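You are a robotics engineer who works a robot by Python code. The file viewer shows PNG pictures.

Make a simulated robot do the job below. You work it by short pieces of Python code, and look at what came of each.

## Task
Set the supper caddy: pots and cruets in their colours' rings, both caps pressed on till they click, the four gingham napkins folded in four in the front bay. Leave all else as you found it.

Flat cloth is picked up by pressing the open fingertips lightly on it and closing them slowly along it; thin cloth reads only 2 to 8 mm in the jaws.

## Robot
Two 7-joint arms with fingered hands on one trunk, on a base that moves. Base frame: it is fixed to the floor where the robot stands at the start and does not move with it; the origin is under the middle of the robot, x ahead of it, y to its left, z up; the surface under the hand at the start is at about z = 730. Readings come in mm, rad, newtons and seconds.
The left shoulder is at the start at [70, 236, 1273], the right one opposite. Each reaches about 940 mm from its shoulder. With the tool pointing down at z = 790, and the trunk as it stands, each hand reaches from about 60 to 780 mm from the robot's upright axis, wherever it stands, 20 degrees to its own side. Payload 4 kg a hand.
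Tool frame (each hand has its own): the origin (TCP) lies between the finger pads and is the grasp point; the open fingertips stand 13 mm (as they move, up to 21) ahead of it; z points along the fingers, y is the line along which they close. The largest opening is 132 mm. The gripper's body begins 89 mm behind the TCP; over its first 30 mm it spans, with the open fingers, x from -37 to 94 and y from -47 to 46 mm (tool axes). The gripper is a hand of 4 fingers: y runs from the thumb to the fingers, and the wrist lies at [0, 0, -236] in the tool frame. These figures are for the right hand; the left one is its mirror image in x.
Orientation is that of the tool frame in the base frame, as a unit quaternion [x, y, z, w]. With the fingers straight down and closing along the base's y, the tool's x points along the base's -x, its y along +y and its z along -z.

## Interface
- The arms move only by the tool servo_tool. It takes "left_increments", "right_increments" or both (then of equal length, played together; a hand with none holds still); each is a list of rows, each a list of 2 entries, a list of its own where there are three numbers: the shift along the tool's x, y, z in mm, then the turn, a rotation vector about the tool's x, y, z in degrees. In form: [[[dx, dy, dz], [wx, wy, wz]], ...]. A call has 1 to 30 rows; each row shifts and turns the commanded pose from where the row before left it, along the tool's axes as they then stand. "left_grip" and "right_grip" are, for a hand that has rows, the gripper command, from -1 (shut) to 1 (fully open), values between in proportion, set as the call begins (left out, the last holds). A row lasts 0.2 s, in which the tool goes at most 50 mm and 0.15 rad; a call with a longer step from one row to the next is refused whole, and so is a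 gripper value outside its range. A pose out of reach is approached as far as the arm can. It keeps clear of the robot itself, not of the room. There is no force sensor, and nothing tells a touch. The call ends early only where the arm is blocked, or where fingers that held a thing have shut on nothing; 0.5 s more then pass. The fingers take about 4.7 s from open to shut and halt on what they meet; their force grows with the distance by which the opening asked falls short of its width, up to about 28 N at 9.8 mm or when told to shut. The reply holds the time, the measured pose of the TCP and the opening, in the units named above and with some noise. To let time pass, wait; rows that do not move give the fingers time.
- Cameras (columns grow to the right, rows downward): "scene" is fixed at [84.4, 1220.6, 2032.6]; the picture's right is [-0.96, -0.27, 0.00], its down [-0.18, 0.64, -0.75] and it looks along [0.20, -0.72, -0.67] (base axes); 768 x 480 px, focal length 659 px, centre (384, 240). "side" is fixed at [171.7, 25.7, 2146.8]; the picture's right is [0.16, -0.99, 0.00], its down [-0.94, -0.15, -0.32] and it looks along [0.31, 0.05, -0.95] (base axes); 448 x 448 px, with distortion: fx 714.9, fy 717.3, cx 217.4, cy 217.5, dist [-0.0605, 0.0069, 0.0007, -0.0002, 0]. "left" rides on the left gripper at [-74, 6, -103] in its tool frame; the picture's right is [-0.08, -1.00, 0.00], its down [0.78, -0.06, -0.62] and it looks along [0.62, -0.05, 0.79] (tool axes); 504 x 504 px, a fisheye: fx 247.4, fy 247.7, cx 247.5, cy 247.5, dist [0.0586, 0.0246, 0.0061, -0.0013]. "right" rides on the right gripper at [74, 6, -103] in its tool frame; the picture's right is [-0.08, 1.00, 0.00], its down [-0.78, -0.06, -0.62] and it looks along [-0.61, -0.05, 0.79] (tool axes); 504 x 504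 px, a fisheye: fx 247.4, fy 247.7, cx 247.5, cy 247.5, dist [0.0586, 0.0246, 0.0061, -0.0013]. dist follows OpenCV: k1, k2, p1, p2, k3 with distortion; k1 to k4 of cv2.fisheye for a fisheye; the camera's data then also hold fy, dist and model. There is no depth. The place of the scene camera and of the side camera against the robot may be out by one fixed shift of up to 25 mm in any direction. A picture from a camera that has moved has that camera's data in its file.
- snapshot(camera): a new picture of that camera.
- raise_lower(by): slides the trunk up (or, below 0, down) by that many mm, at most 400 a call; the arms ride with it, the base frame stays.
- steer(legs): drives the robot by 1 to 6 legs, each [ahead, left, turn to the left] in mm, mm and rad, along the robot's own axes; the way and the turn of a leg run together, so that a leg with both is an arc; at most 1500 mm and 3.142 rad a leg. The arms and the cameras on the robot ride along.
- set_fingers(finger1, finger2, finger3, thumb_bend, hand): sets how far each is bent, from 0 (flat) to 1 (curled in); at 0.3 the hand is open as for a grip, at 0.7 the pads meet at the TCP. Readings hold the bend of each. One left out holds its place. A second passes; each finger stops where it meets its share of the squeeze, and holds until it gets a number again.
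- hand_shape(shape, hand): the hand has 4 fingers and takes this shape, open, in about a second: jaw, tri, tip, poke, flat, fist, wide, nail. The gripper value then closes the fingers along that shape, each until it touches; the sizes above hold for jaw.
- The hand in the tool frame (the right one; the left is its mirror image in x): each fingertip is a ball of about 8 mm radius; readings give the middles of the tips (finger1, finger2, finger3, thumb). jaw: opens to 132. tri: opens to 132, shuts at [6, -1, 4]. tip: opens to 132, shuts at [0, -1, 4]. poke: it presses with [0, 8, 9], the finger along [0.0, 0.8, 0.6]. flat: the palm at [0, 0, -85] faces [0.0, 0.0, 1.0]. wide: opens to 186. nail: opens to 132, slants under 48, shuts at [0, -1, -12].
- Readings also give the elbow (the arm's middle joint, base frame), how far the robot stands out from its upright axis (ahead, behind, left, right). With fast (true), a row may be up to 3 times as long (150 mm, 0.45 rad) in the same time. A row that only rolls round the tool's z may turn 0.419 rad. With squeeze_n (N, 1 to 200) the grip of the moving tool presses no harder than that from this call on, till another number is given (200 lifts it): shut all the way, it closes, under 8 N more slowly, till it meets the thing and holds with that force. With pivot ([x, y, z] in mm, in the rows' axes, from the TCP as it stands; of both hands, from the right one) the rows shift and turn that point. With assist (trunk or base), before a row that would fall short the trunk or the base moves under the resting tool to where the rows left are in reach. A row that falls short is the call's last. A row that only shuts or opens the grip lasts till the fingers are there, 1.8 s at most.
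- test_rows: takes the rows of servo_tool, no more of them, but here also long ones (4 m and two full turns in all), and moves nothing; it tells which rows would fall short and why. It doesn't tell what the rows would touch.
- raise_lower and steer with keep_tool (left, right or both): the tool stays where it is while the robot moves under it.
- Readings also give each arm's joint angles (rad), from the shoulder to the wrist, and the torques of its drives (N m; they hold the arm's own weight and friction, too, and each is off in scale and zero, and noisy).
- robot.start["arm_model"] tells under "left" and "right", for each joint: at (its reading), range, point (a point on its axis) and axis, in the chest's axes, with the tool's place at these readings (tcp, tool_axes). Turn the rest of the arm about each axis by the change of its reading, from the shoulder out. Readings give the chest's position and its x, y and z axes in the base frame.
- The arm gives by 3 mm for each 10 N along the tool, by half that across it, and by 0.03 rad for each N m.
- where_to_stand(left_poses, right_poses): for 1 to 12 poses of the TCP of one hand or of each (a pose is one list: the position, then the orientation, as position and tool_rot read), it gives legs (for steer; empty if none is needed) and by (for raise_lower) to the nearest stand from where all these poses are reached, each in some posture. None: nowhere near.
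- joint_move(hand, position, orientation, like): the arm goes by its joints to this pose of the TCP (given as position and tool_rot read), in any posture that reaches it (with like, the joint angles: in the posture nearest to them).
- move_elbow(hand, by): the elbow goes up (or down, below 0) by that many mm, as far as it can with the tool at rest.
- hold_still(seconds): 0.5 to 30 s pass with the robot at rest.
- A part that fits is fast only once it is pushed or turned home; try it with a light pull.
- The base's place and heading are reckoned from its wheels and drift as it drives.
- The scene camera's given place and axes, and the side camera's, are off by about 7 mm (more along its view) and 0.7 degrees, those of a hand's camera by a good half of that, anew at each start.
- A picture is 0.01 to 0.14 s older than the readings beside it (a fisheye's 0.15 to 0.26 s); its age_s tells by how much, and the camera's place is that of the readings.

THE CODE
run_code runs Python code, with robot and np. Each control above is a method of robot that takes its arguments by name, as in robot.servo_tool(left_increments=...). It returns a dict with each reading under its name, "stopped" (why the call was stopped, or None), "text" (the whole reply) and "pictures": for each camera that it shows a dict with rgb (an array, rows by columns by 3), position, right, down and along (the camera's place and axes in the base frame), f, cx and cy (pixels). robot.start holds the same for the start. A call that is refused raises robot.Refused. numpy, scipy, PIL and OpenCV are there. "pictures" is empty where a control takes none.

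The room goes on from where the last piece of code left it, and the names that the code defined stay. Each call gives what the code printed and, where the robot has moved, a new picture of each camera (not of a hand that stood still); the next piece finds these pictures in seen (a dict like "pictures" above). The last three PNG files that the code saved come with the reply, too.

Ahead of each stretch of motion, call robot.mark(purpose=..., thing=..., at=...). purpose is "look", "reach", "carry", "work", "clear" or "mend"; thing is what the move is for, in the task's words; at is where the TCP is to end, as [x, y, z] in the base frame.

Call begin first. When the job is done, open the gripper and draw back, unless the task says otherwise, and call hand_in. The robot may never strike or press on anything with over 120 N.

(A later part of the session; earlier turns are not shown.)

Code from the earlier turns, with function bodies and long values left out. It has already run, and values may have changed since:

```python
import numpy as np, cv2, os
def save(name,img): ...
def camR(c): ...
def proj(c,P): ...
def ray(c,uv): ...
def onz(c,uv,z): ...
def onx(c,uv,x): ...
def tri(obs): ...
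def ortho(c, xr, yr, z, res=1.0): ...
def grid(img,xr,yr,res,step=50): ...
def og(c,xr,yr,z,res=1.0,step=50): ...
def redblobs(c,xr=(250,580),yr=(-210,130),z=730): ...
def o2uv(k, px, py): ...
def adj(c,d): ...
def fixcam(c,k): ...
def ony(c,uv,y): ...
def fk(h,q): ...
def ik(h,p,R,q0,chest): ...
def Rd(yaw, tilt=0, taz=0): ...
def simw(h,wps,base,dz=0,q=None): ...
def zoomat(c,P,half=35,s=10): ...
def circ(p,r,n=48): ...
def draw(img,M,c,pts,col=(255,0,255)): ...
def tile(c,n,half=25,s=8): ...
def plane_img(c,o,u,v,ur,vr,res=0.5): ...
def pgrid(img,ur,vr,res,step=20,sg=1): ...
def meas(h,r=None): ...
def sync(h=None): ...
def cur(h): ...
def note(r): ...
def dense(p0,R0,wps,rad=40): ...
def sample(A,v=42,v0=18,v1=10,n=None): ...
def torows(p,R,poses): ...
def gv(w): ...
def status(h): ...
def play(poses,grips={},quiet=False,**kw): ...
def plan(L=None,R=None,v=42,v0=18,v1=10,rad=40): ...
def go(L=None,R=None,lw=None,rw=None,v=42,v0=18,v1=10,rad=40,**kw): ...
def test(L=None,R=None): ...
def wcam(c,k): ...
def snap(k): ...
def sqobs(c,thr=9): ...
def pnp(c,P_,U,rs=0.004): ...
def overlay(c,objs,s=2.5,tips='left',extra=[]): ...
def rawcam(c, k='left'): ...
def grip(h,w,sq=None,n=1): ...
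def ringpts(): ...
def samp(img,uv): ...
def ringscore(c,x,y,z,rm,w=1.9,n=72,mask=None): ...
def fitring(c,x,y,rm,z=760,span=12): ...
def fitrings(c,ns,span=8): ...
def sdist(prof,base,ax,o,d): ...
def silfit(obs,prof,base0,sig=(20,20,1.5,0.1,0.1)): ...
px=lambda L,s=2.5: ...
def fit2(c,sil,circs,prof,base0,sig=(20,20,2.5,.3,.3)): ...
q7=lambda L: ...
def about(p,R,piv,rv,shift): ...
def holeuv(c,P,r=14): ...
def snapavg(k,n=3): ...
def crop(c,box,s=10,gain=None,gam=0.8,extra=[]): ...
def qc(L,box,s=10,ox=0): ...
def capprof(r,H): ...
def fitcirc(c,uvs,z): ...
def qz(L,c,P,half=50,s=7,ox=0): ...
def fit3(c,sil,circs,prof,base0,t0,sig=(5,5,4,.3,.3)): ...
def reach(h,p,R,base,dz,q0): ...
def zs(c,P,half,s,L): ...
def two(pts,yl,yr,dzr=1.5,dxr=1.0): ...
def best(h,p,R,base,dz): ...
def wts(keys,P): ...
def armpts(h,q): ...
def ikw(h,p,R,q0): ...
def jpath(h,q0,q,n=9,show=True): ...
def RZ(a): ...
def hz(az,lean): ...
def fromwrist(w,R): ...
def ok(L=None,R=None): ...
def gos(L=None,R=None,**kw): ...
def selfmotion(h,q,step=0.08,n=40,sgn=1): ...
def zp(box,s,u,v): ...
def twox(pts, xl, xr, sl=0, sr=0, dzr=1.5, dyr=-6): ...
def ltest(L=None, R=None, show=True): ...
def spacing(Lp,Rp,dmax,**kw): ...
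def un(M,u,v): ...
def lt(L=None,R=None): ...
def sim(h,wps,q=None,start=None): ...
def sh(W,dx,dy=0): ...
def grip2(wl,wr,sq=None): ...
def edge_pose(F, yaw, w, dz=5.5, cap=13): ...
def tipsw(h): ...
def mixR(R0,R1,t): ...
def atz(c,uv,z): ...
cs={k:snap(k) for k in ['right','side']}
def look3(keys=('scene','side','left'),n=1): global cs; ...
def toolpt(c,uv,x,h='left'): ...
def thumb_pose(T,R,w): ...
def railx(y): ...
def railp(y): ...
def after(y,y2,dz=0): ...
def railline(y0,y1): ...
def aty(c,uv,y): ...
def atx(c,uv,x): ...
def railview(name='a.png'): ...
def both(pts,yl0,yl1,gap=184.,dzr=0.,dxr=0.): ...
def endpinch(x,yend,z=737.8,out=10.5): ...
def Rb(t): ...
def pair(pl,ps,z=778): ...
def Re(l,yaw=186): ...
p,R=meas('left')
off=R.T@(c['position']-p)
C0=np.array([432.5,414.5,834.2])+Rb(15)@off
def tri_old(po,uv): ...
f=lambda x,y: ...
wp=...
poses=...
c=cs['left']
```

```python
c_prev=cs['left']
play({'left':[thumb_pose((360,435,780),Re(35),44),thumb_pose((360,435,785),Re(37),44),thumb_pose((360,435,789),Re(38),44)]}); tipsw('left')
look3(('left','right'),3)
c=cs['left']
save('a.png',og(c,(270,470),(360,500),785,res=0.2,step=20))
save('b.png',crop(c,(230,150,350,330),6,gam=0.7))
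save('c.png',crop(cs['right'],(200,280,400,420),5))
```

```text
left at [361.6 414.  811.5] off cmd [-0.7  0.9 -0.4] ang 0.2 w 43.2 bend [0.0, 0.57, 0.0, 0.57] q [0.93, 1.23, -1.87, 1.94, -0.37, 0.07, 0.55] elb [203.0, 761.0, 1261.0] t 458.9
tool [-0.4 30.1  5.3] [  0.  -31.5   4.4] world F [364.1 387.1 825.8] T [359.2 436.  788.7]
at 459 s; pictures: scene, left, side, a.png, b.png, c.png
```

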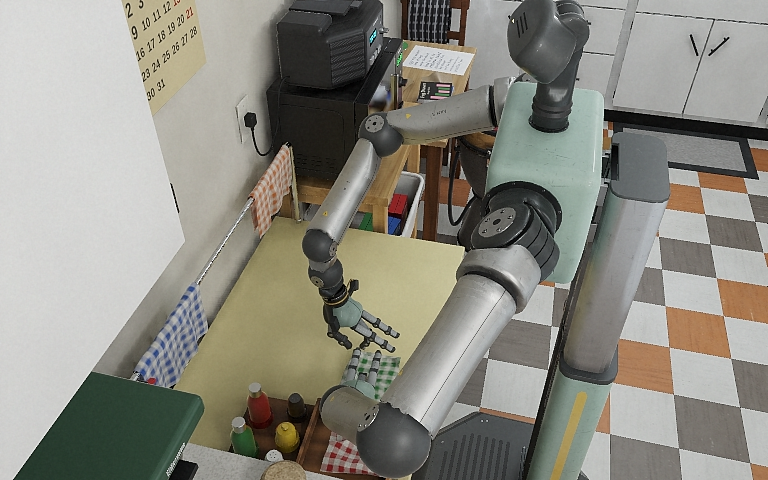

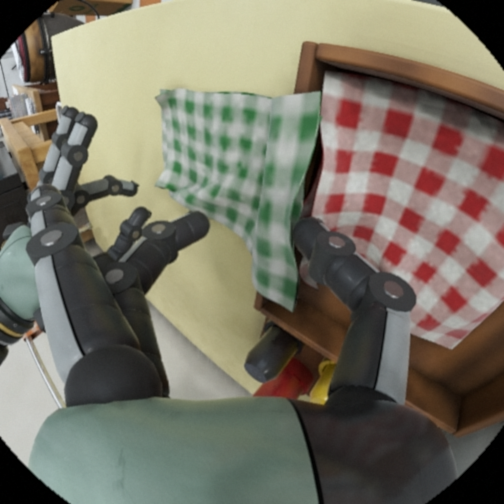

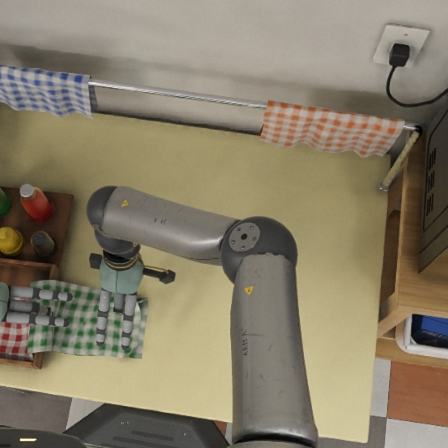

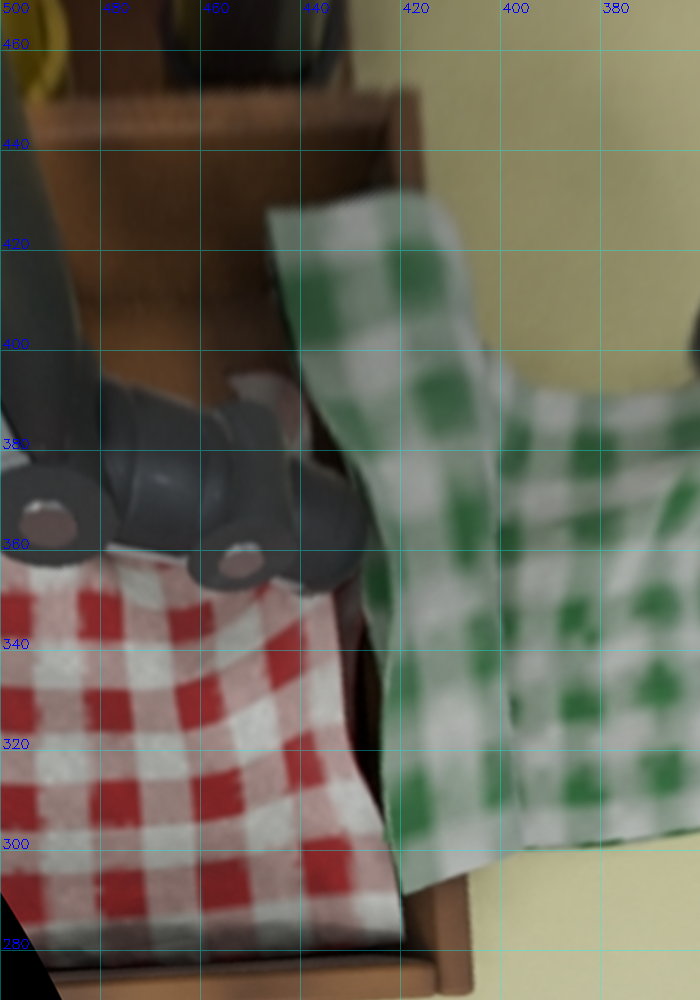

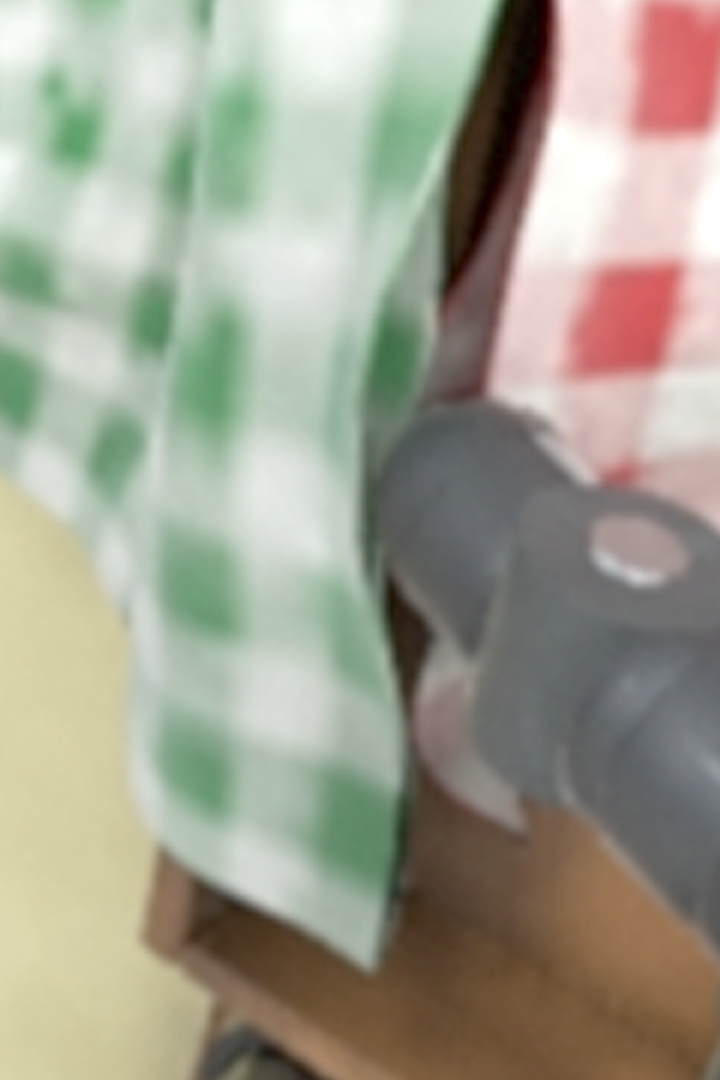

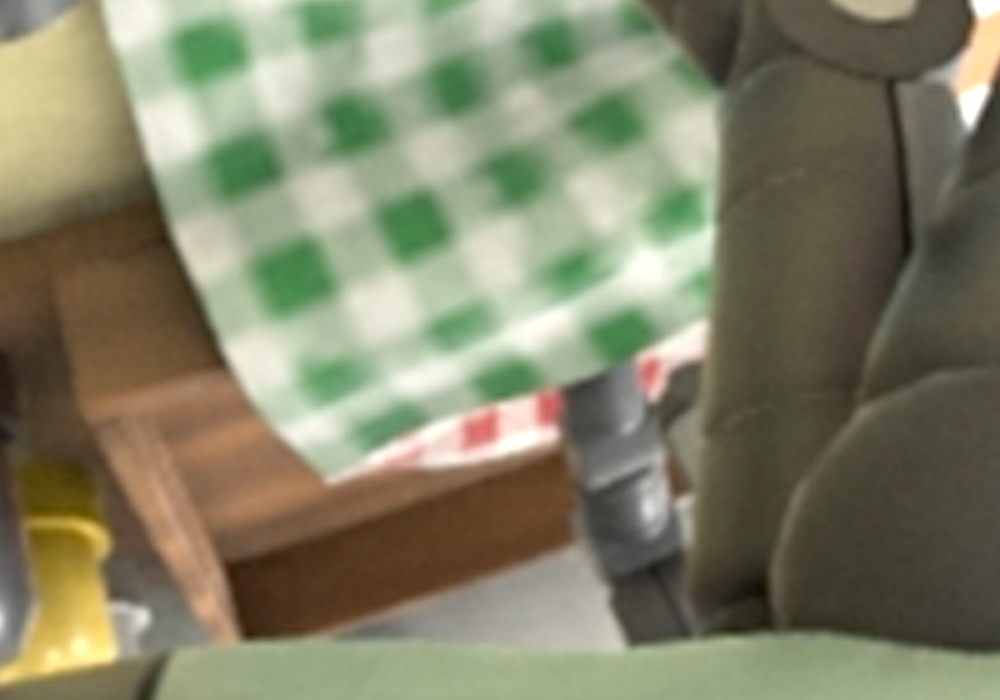

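```python
seq=[((360,433,794),37),((360,429,798),35),((360,425.5,800),32),((360,425,795),29),((360,425.5,789),27),((360,426,784),25)]
play({'left':[thumb_pose(T,Re(l),44) for T,l in seq]}); tipsw('left')
look3(('left','right'),3)
c=cs['left']
save('b.png',crop(c,(200,130,350,330),5,gam=0.7))
save('c.png',crop(cs['right'],(200,280,400,420),5))
```

```text
left at [363.  400.3 800.8] off cmd [ 0.2  0.8 -0.6] ang 0.4 w 43.2 bend [0.0, 0.57, 0.0, 0.57] q [0.98, 1.12, -1.86, 2.01, -0.55, -0.23, 0.7] elb [236.0, 743.0, 1248.0] t 460.6
tool [-0.4 30.1  5.3] [  0.  -31.5   4.4] world F [365.6 370.9 808.9] T [360.2 426.7 783.3]
at 461 s; pictures: scene, left, side, b.png, c.png
```

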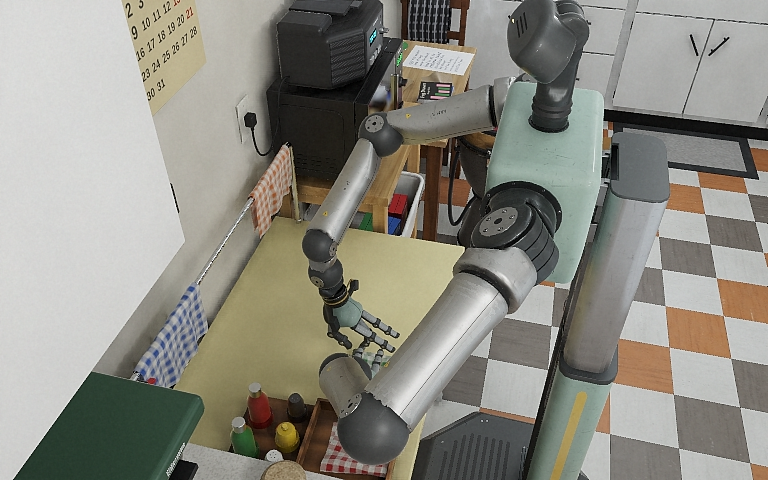

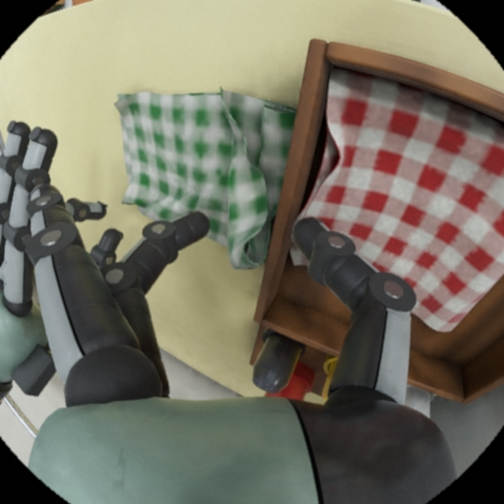

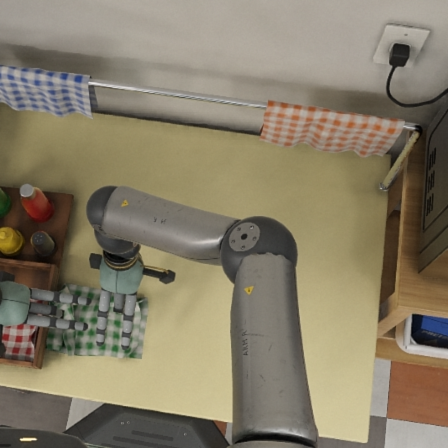

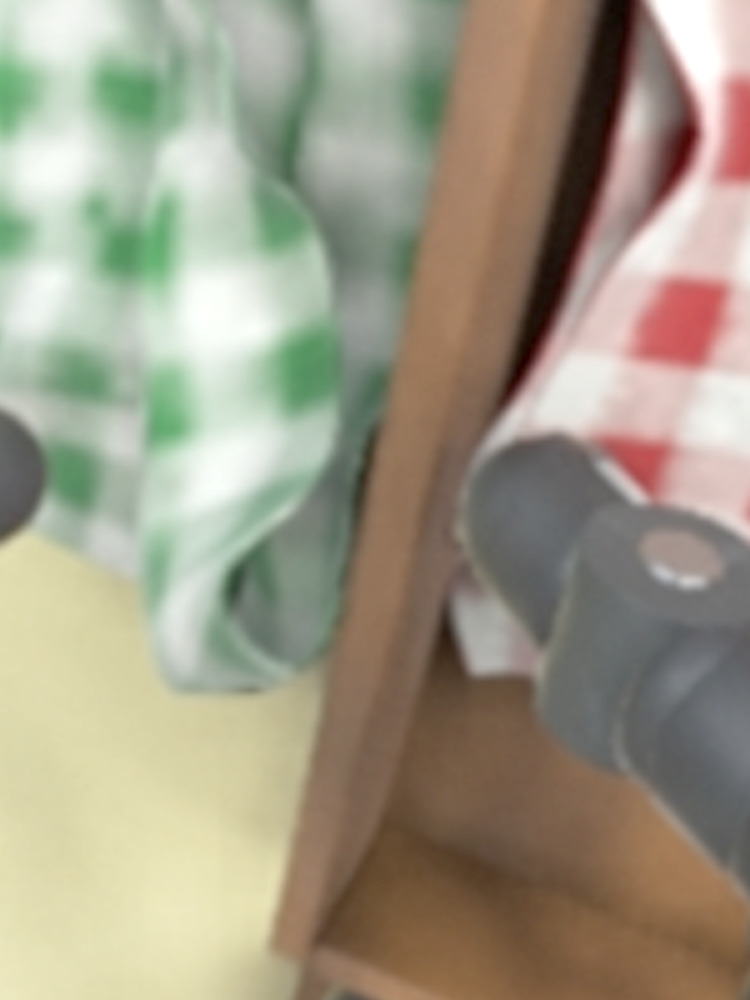

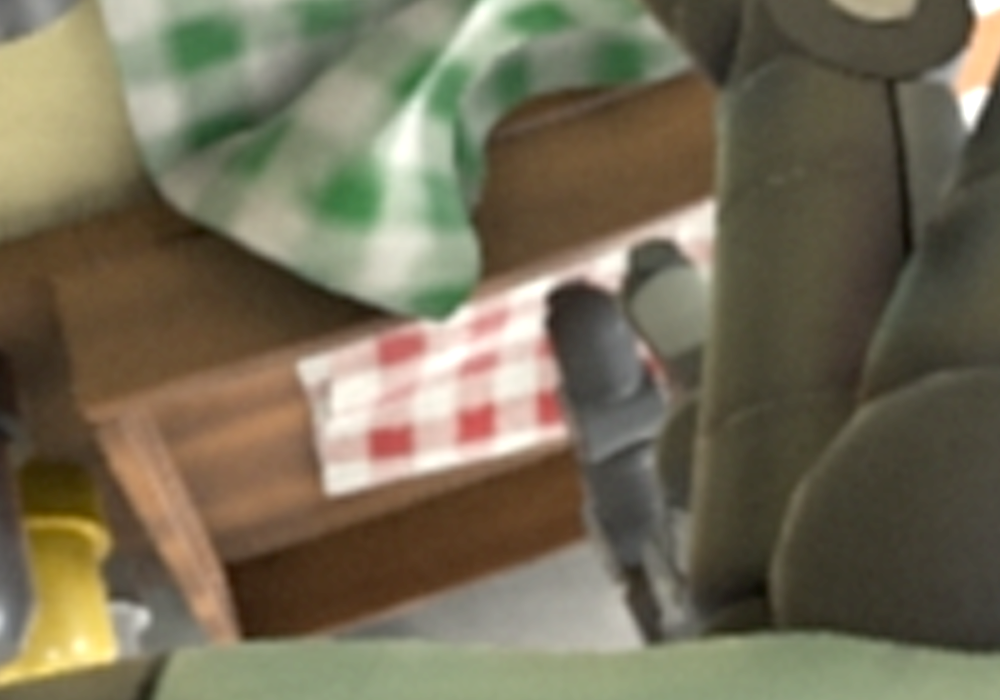

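```python
look3(('left','right','side','scene'),3)
c=cs['left']
save('a.png',crop(c,(100,60,330,300),4.5,gam=0.8))
save('b.png',crop(cs['right'],(170,90,400,400),3.5))
save('c.png',og(c,(280,460),(200,430),735,res=0.2,step=20))
```

```text
at 461 s; pictures: a.png, b.png, c.png
```

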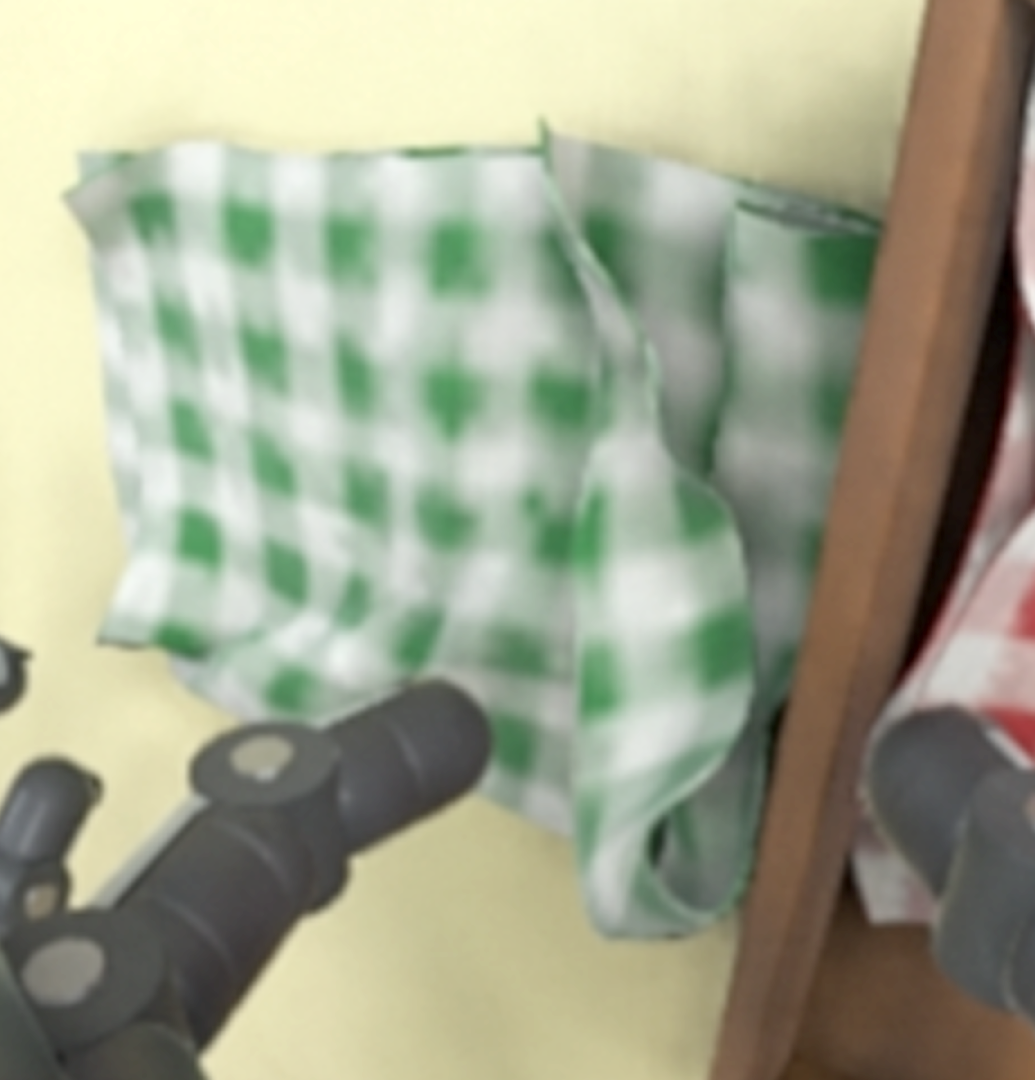

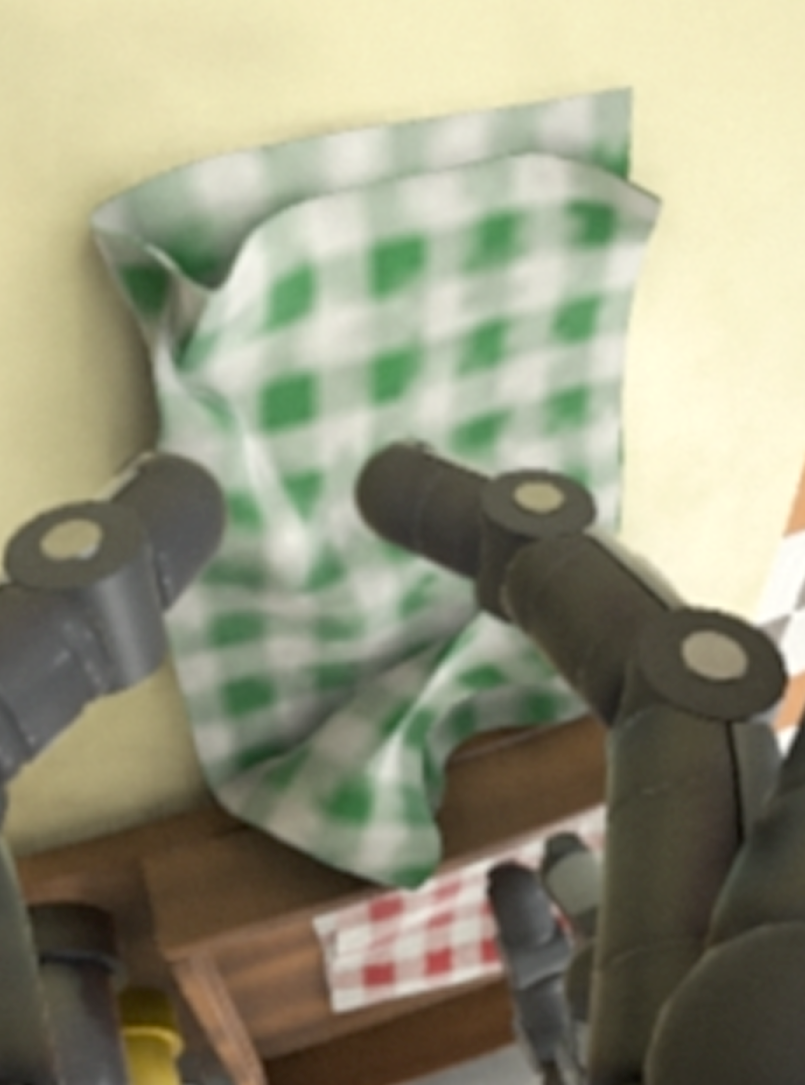

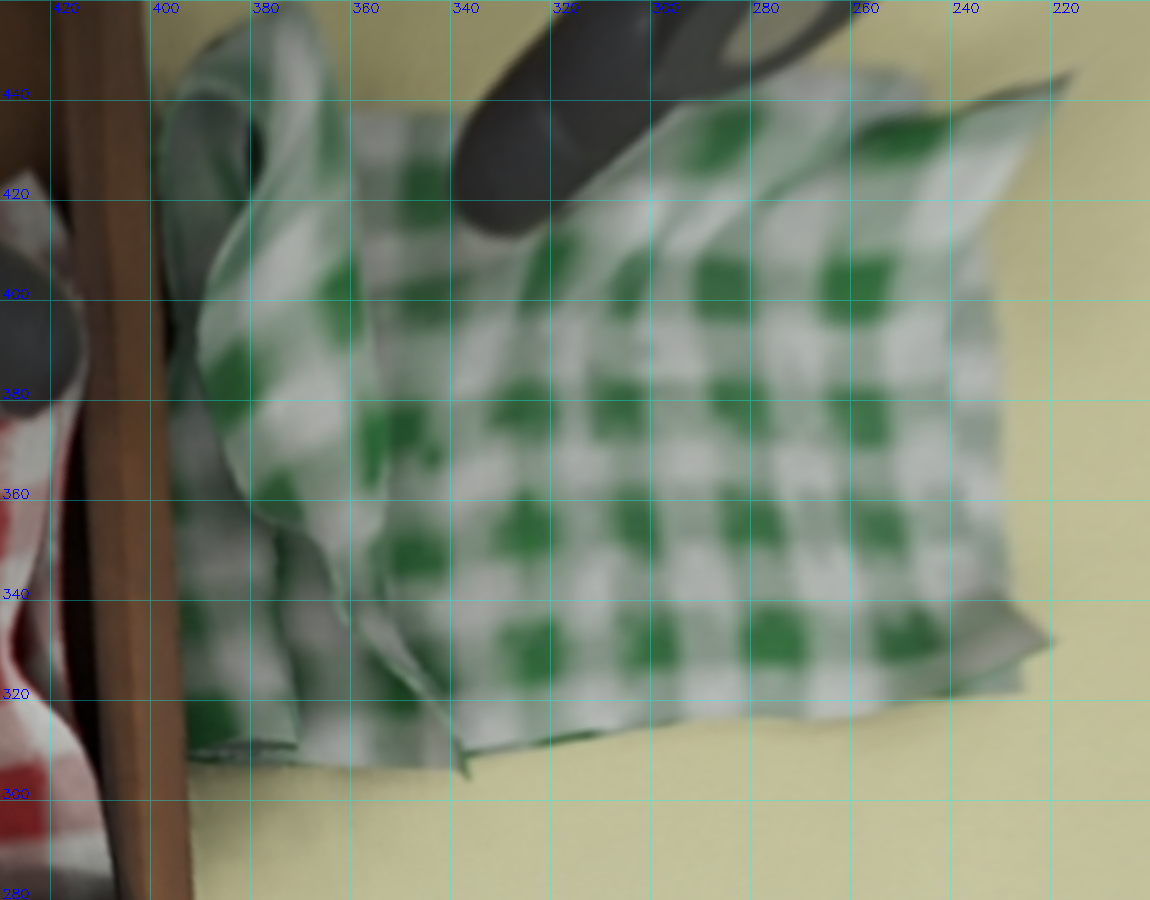

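```python
cl,cr=cs['left'],cs['right']
def epi(c1,uv,c2,zs=(730,740,750,760,770,780,790)):
    return [proj(c2,atz(c1,uv,z))[0] for z in zs]
fl=lambda x,y:(100+x/4.5,60+y/4.5)
pts={'topcornerFree':fl(542,120),'botcornerFree':fl(737,203),'loop':fl(680,930),'edgeA':fl(752,660),'cellA':fl(722,650),'cellB':fl(700,515),'edgeC':fl(665,450),'cell3':fl(597,680)}
box=(220,240,360,370); s=8
im=crop(cr,box,s)
cols=[(255,0,0),(0,0,255),(255,0,255),(0,255,255),(255,255,0),(255,128,0),(0,0,0),(128,0,255)]
for (k,uv),col in zip(pts.items(),cols):
    e=epi(cl,uv,cr)
    for i,q in enumerate(e): cv2.circle(im,(int((q[0]-box[0])*s),int((q[1]-box[1])*s)),3 if i else 6,col,-1)
    print(k,col,[atz(cl,uv,z).round().tolist() for z in (730,750,770)])
save('a.png',im)
save('b.png',crop(cs['side'],(10,260,160,380),7))
save('c.png',crop(cl,(205,70,305,285),5.2,gam=1.0))
```

```text
topcornerFree (255, 0, 0) [[305.0, 334.0, 730.0], [303.0, 345.0, 750.0], [301.0, 357.0, 770.0]]
botcornerFree (0, 0, 255) [[311.0, 369.0, 730.0], [309.0, 376.0, 750.0], [306.0, 384.0, 770.0]]
loop (255, 0, 255) [[454.0, 387.0, 730.0], [434.0, 392.0, 750.0], [414.0, 398.0, 770.0]]
edgeA (0, 255, 255) [[386.0, 388.0, 730.0], [374.0, 393.0, 750.0], [363.0, 399.0, 770.0]]
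cellA (255, 255, 0) [[386.0, 382.0, 730.0], [374.0, 388.0, 750.0], [363.0, 394.0, 770.0]]
cellB (255, 128, 0) [[363.0, 373.0, 730.0], [354.0, 380.0, 750.0], [345.0, 387.0, 770.0]]
edgeC (0, 0, 0) [[354.0, 365.0, 730.0], [346.0, 373.0, 750.0], [338.0, 381.0, 770.0]]
cell3 (128, 0, 255) [[402.0, 359.0, 730.0], [389.0, 368.0, 750.0], [375.0, 377.0, 770.0]]
at 461 s; pictures: a.png, b.png, c.png
```

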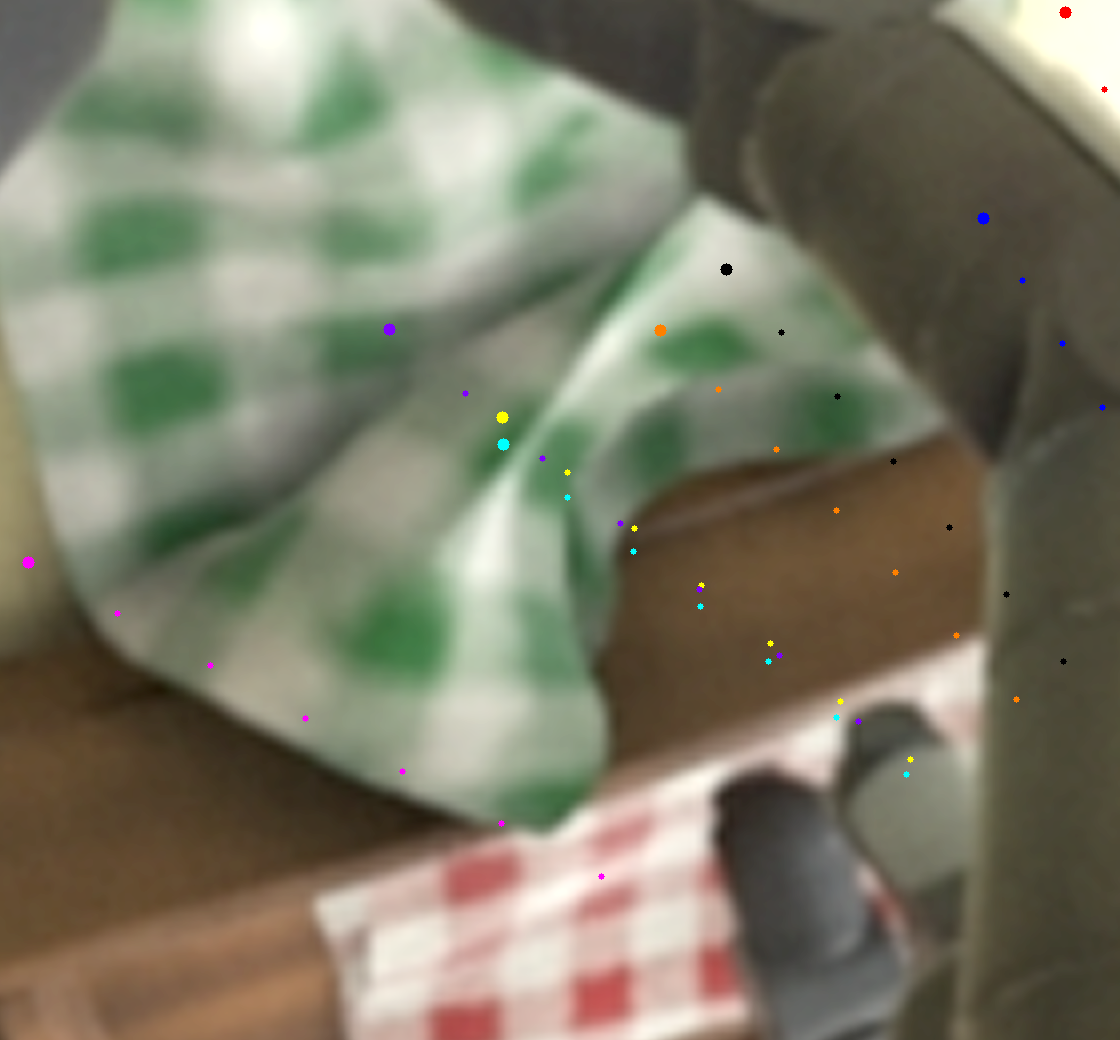

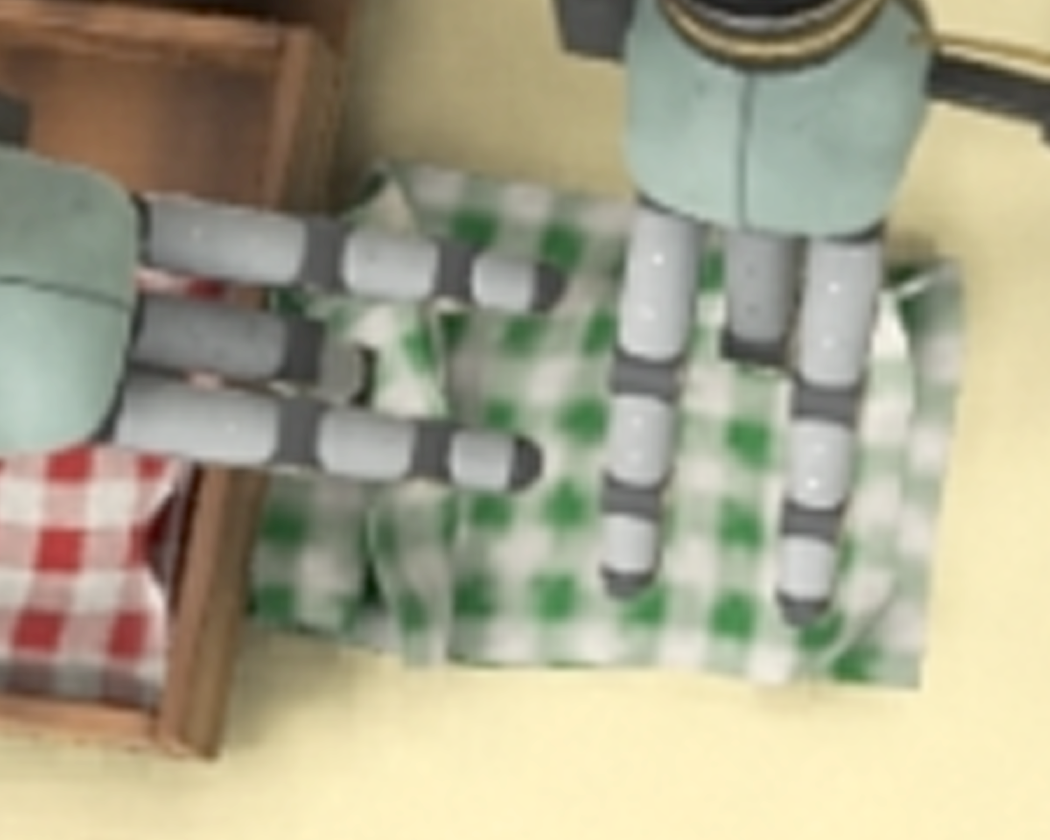

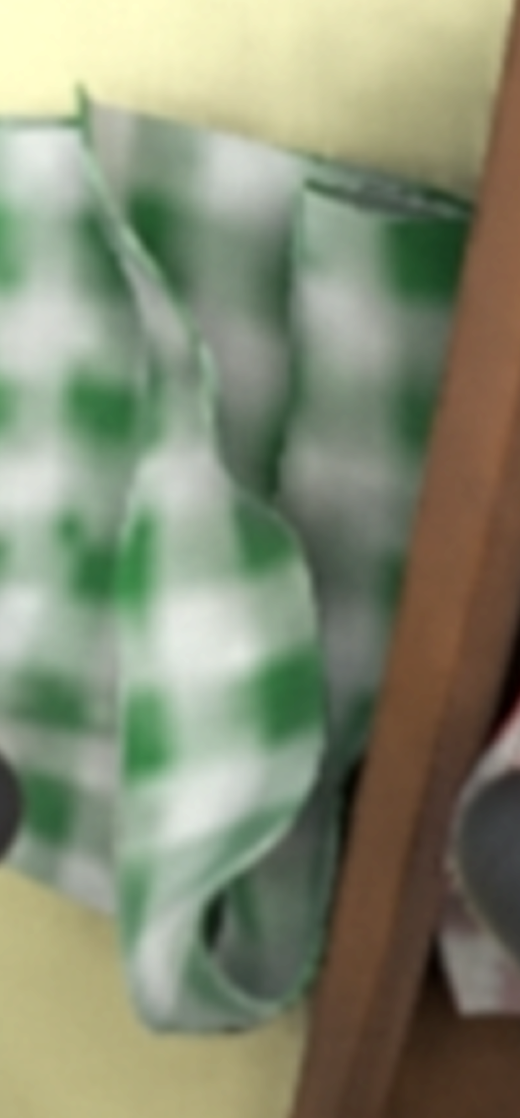

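```python
save('a.png',og(cr,(380,480),(190,300),738,res=0.125,step=10))
save('b.png',crop(cr,(180,130,290,270),8))
fr=lambda x,y:(170+x/3.5,90+y/3.5)
for a,b in [(fl(98,640),fr(92,215)),(fl(185,638),fr(148,290)),(fl(197,537),fr(292,295)),(fl(285,568),fr(288,400)),(fl(65,193),fr(662,203)),(fl(80,152),fr(632,88))]:
    print(tri([(cl,a),(cr,b)]))
print(cr['position'])
```

```text
(array([447.6, 216.5, 733.6]), [np.float64(2.93210593970372), np.float64(2.9321059397037055)])
(array([440.7, 238.9, 723.5]), [np.float64(0.05931026431215699), np.float64(0.05931026431195651)])
(array([409.6, 245.9, 723.5]), [np.float64(0.31188419264153644), np.float64(0.3118841926415644)])
(array([411.1, 272.8, 721.2]), [np.float64(0.4531882143138095), np.float64(0.4531882143136168)])
(array([328. , 228.4, 742. ]), [np.float64(1.4573204374326791), np.float64(1.457320437432807)])
(array([323.5, 206.2, 720.5]), [np.float64(1.7000922681777833), np.float64(1.700092268177729)])
[455.7 175.8 901. ]
at 461 s; pictures: a.png, b.png
```

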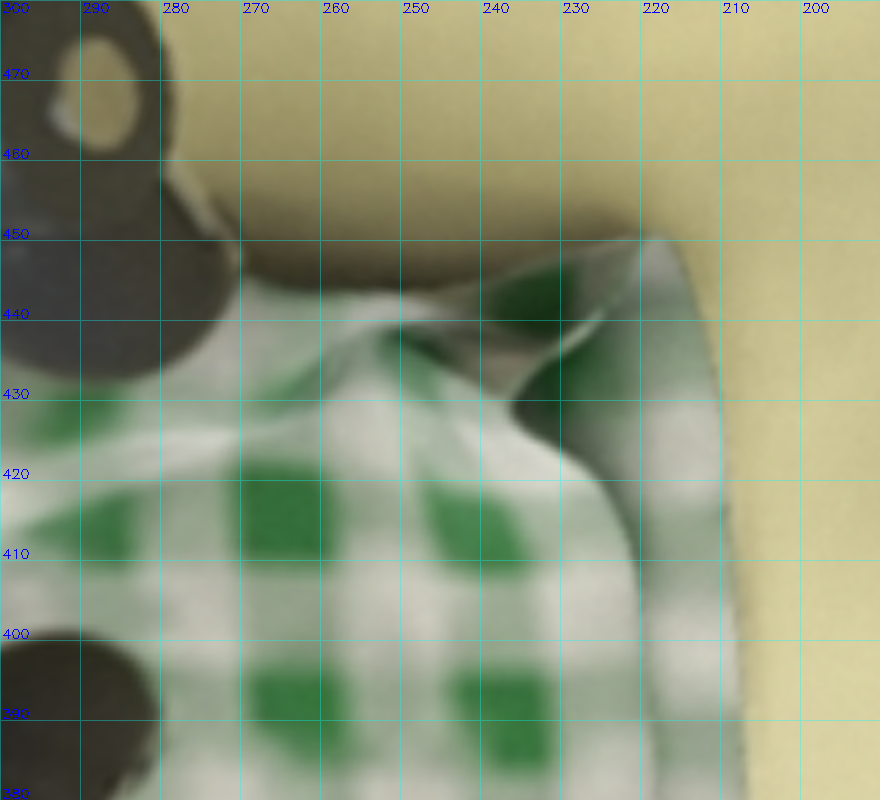

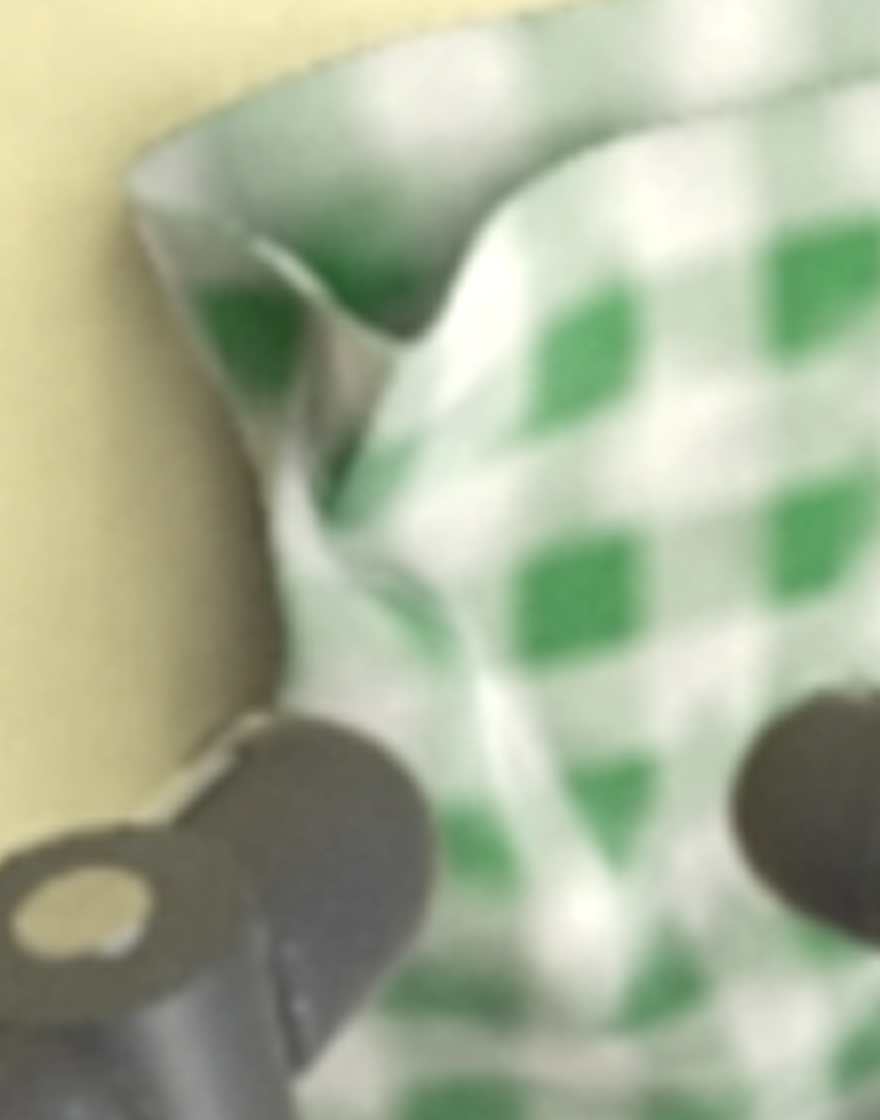

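```python
robot.mark(purpose='mend',thing='green napkin (end slid off the wall; take the crease again)',at=[438,249,742])
R0=Rd(90)
Lw=[((375,408,835),mixR(Re(25),R0,0.25)),((420,410,845),R0)]
Rw=[((438,249,770),Rb(6)),((438,249,742.3),Rb(2))]
gos(L=Lw,R=Rw,lw=30,rw=22,v=30,v0=14,v1=7,rad=20)
grip('right',0,20); tipsw('right')
look3(('right',),2); save('a.png',crop(cs['right'],(140,90,380,330),4))
```

```text
left at [420.3 410.6 844.2] off cmd [ 0.3  0.6 -0.8] ang 0.3 w 31.2 bend [0.02, 0.61, 0.01, 0.61] q [1.38, 0.76, -2.02, 1.99, -1.08, -0.35, -0.41] elb [357.0, 663.0, 1289.0] t 465.2
right at [439.8 249.9 744. ] off cmd [1.8 0.9 1.7] ang 0.4 w 22.8 bend [0.02, 0.63, 0.01, 0.63] q [1.24, -0.1, -2.17, 1.27, -0.95, -0.13, -0.15] elb [414.0, 31.0, 1226.0] t 465.2
right grip -> 0.0 [0.14, 0.7, 0.12, 0.7] None t 467.3
tool [0.2 6.  5.7] [  0.  -10.    3.7] world F [433.  250.4 738.9] T [449.1 250.6 740.3]
at 467 s; pictures: scene, right, left, side, a.png
```

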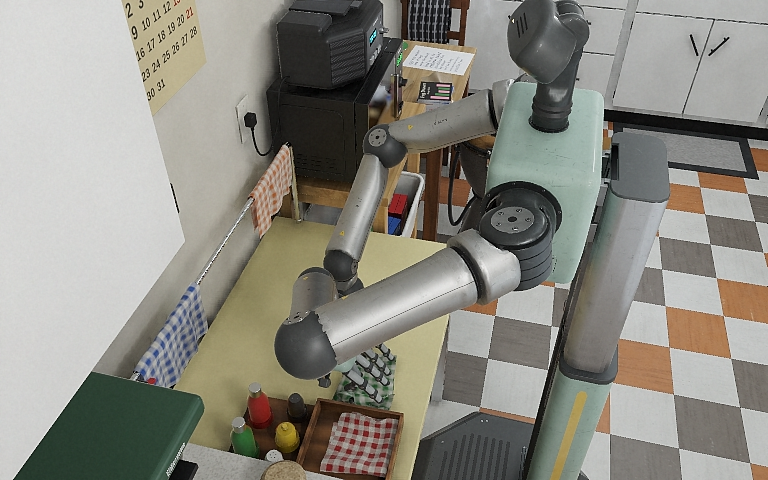

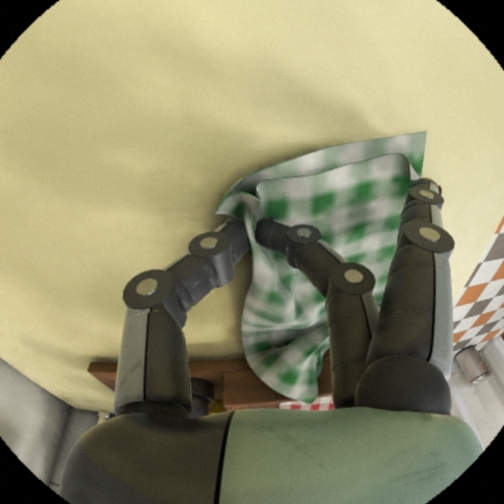

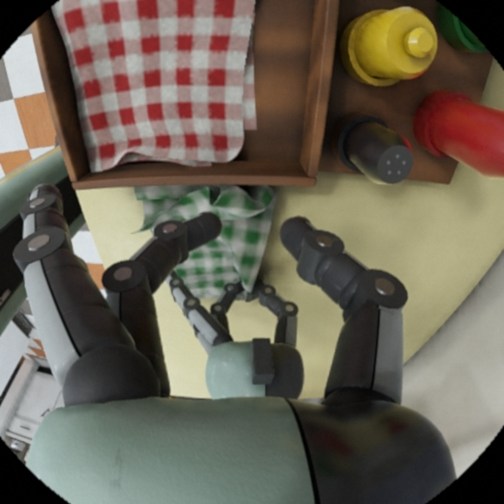

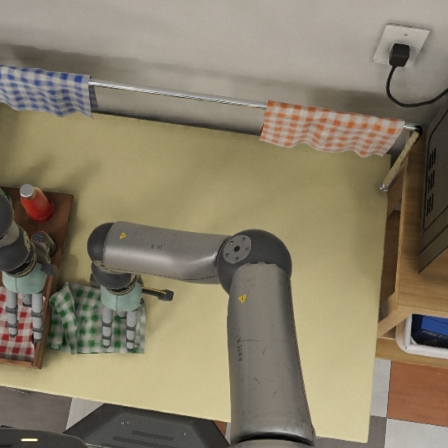

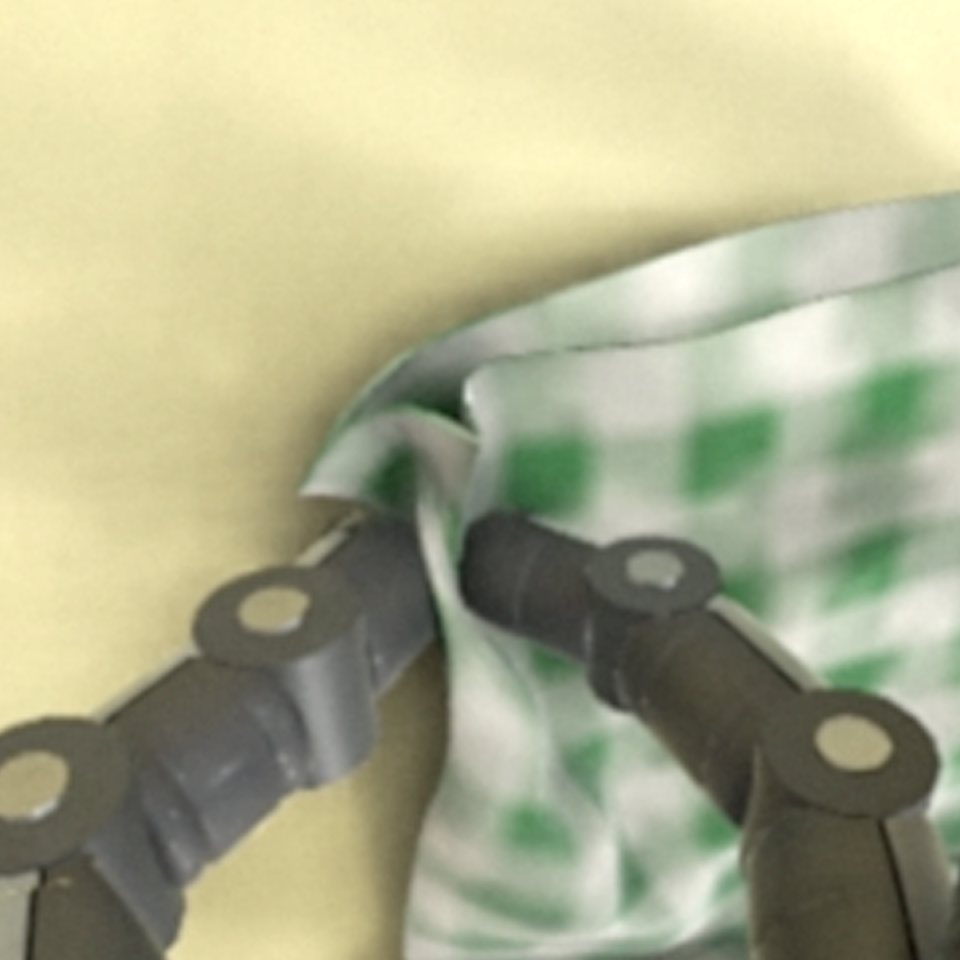

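```python
gos(R=[((442,238,752),Rb(10)),((458,175,753),Rb(12))],v=14,v0=8,v1=8,rad=10)
look3(('left','right','side','scene'),3)
save('a.png',og(cs['left'],(300,500),(230,420),735,res=0.2,step=20))
save('b.png',og(cs['side'],(280,520),(120,430),735,res=0.3,step=20))
save('c.png',crop(cs['right'],(170,90,400,400),3.5))
```

```text
right at [458.7 174.9 752.5] off cmd [ 0.7 -0.1 -0.5] ang 0.3 w 0.0 bend [0.27, 0.7, 0.18, 0.7] q [1.28, 0.06, -2.16, 1.24, -0.98, 0.1, -0.33] elb [424.0, -22.0, 1237.0] t 469.6
at 470 s; pictures: scene, right, side, a.png, b.png, c.png
```

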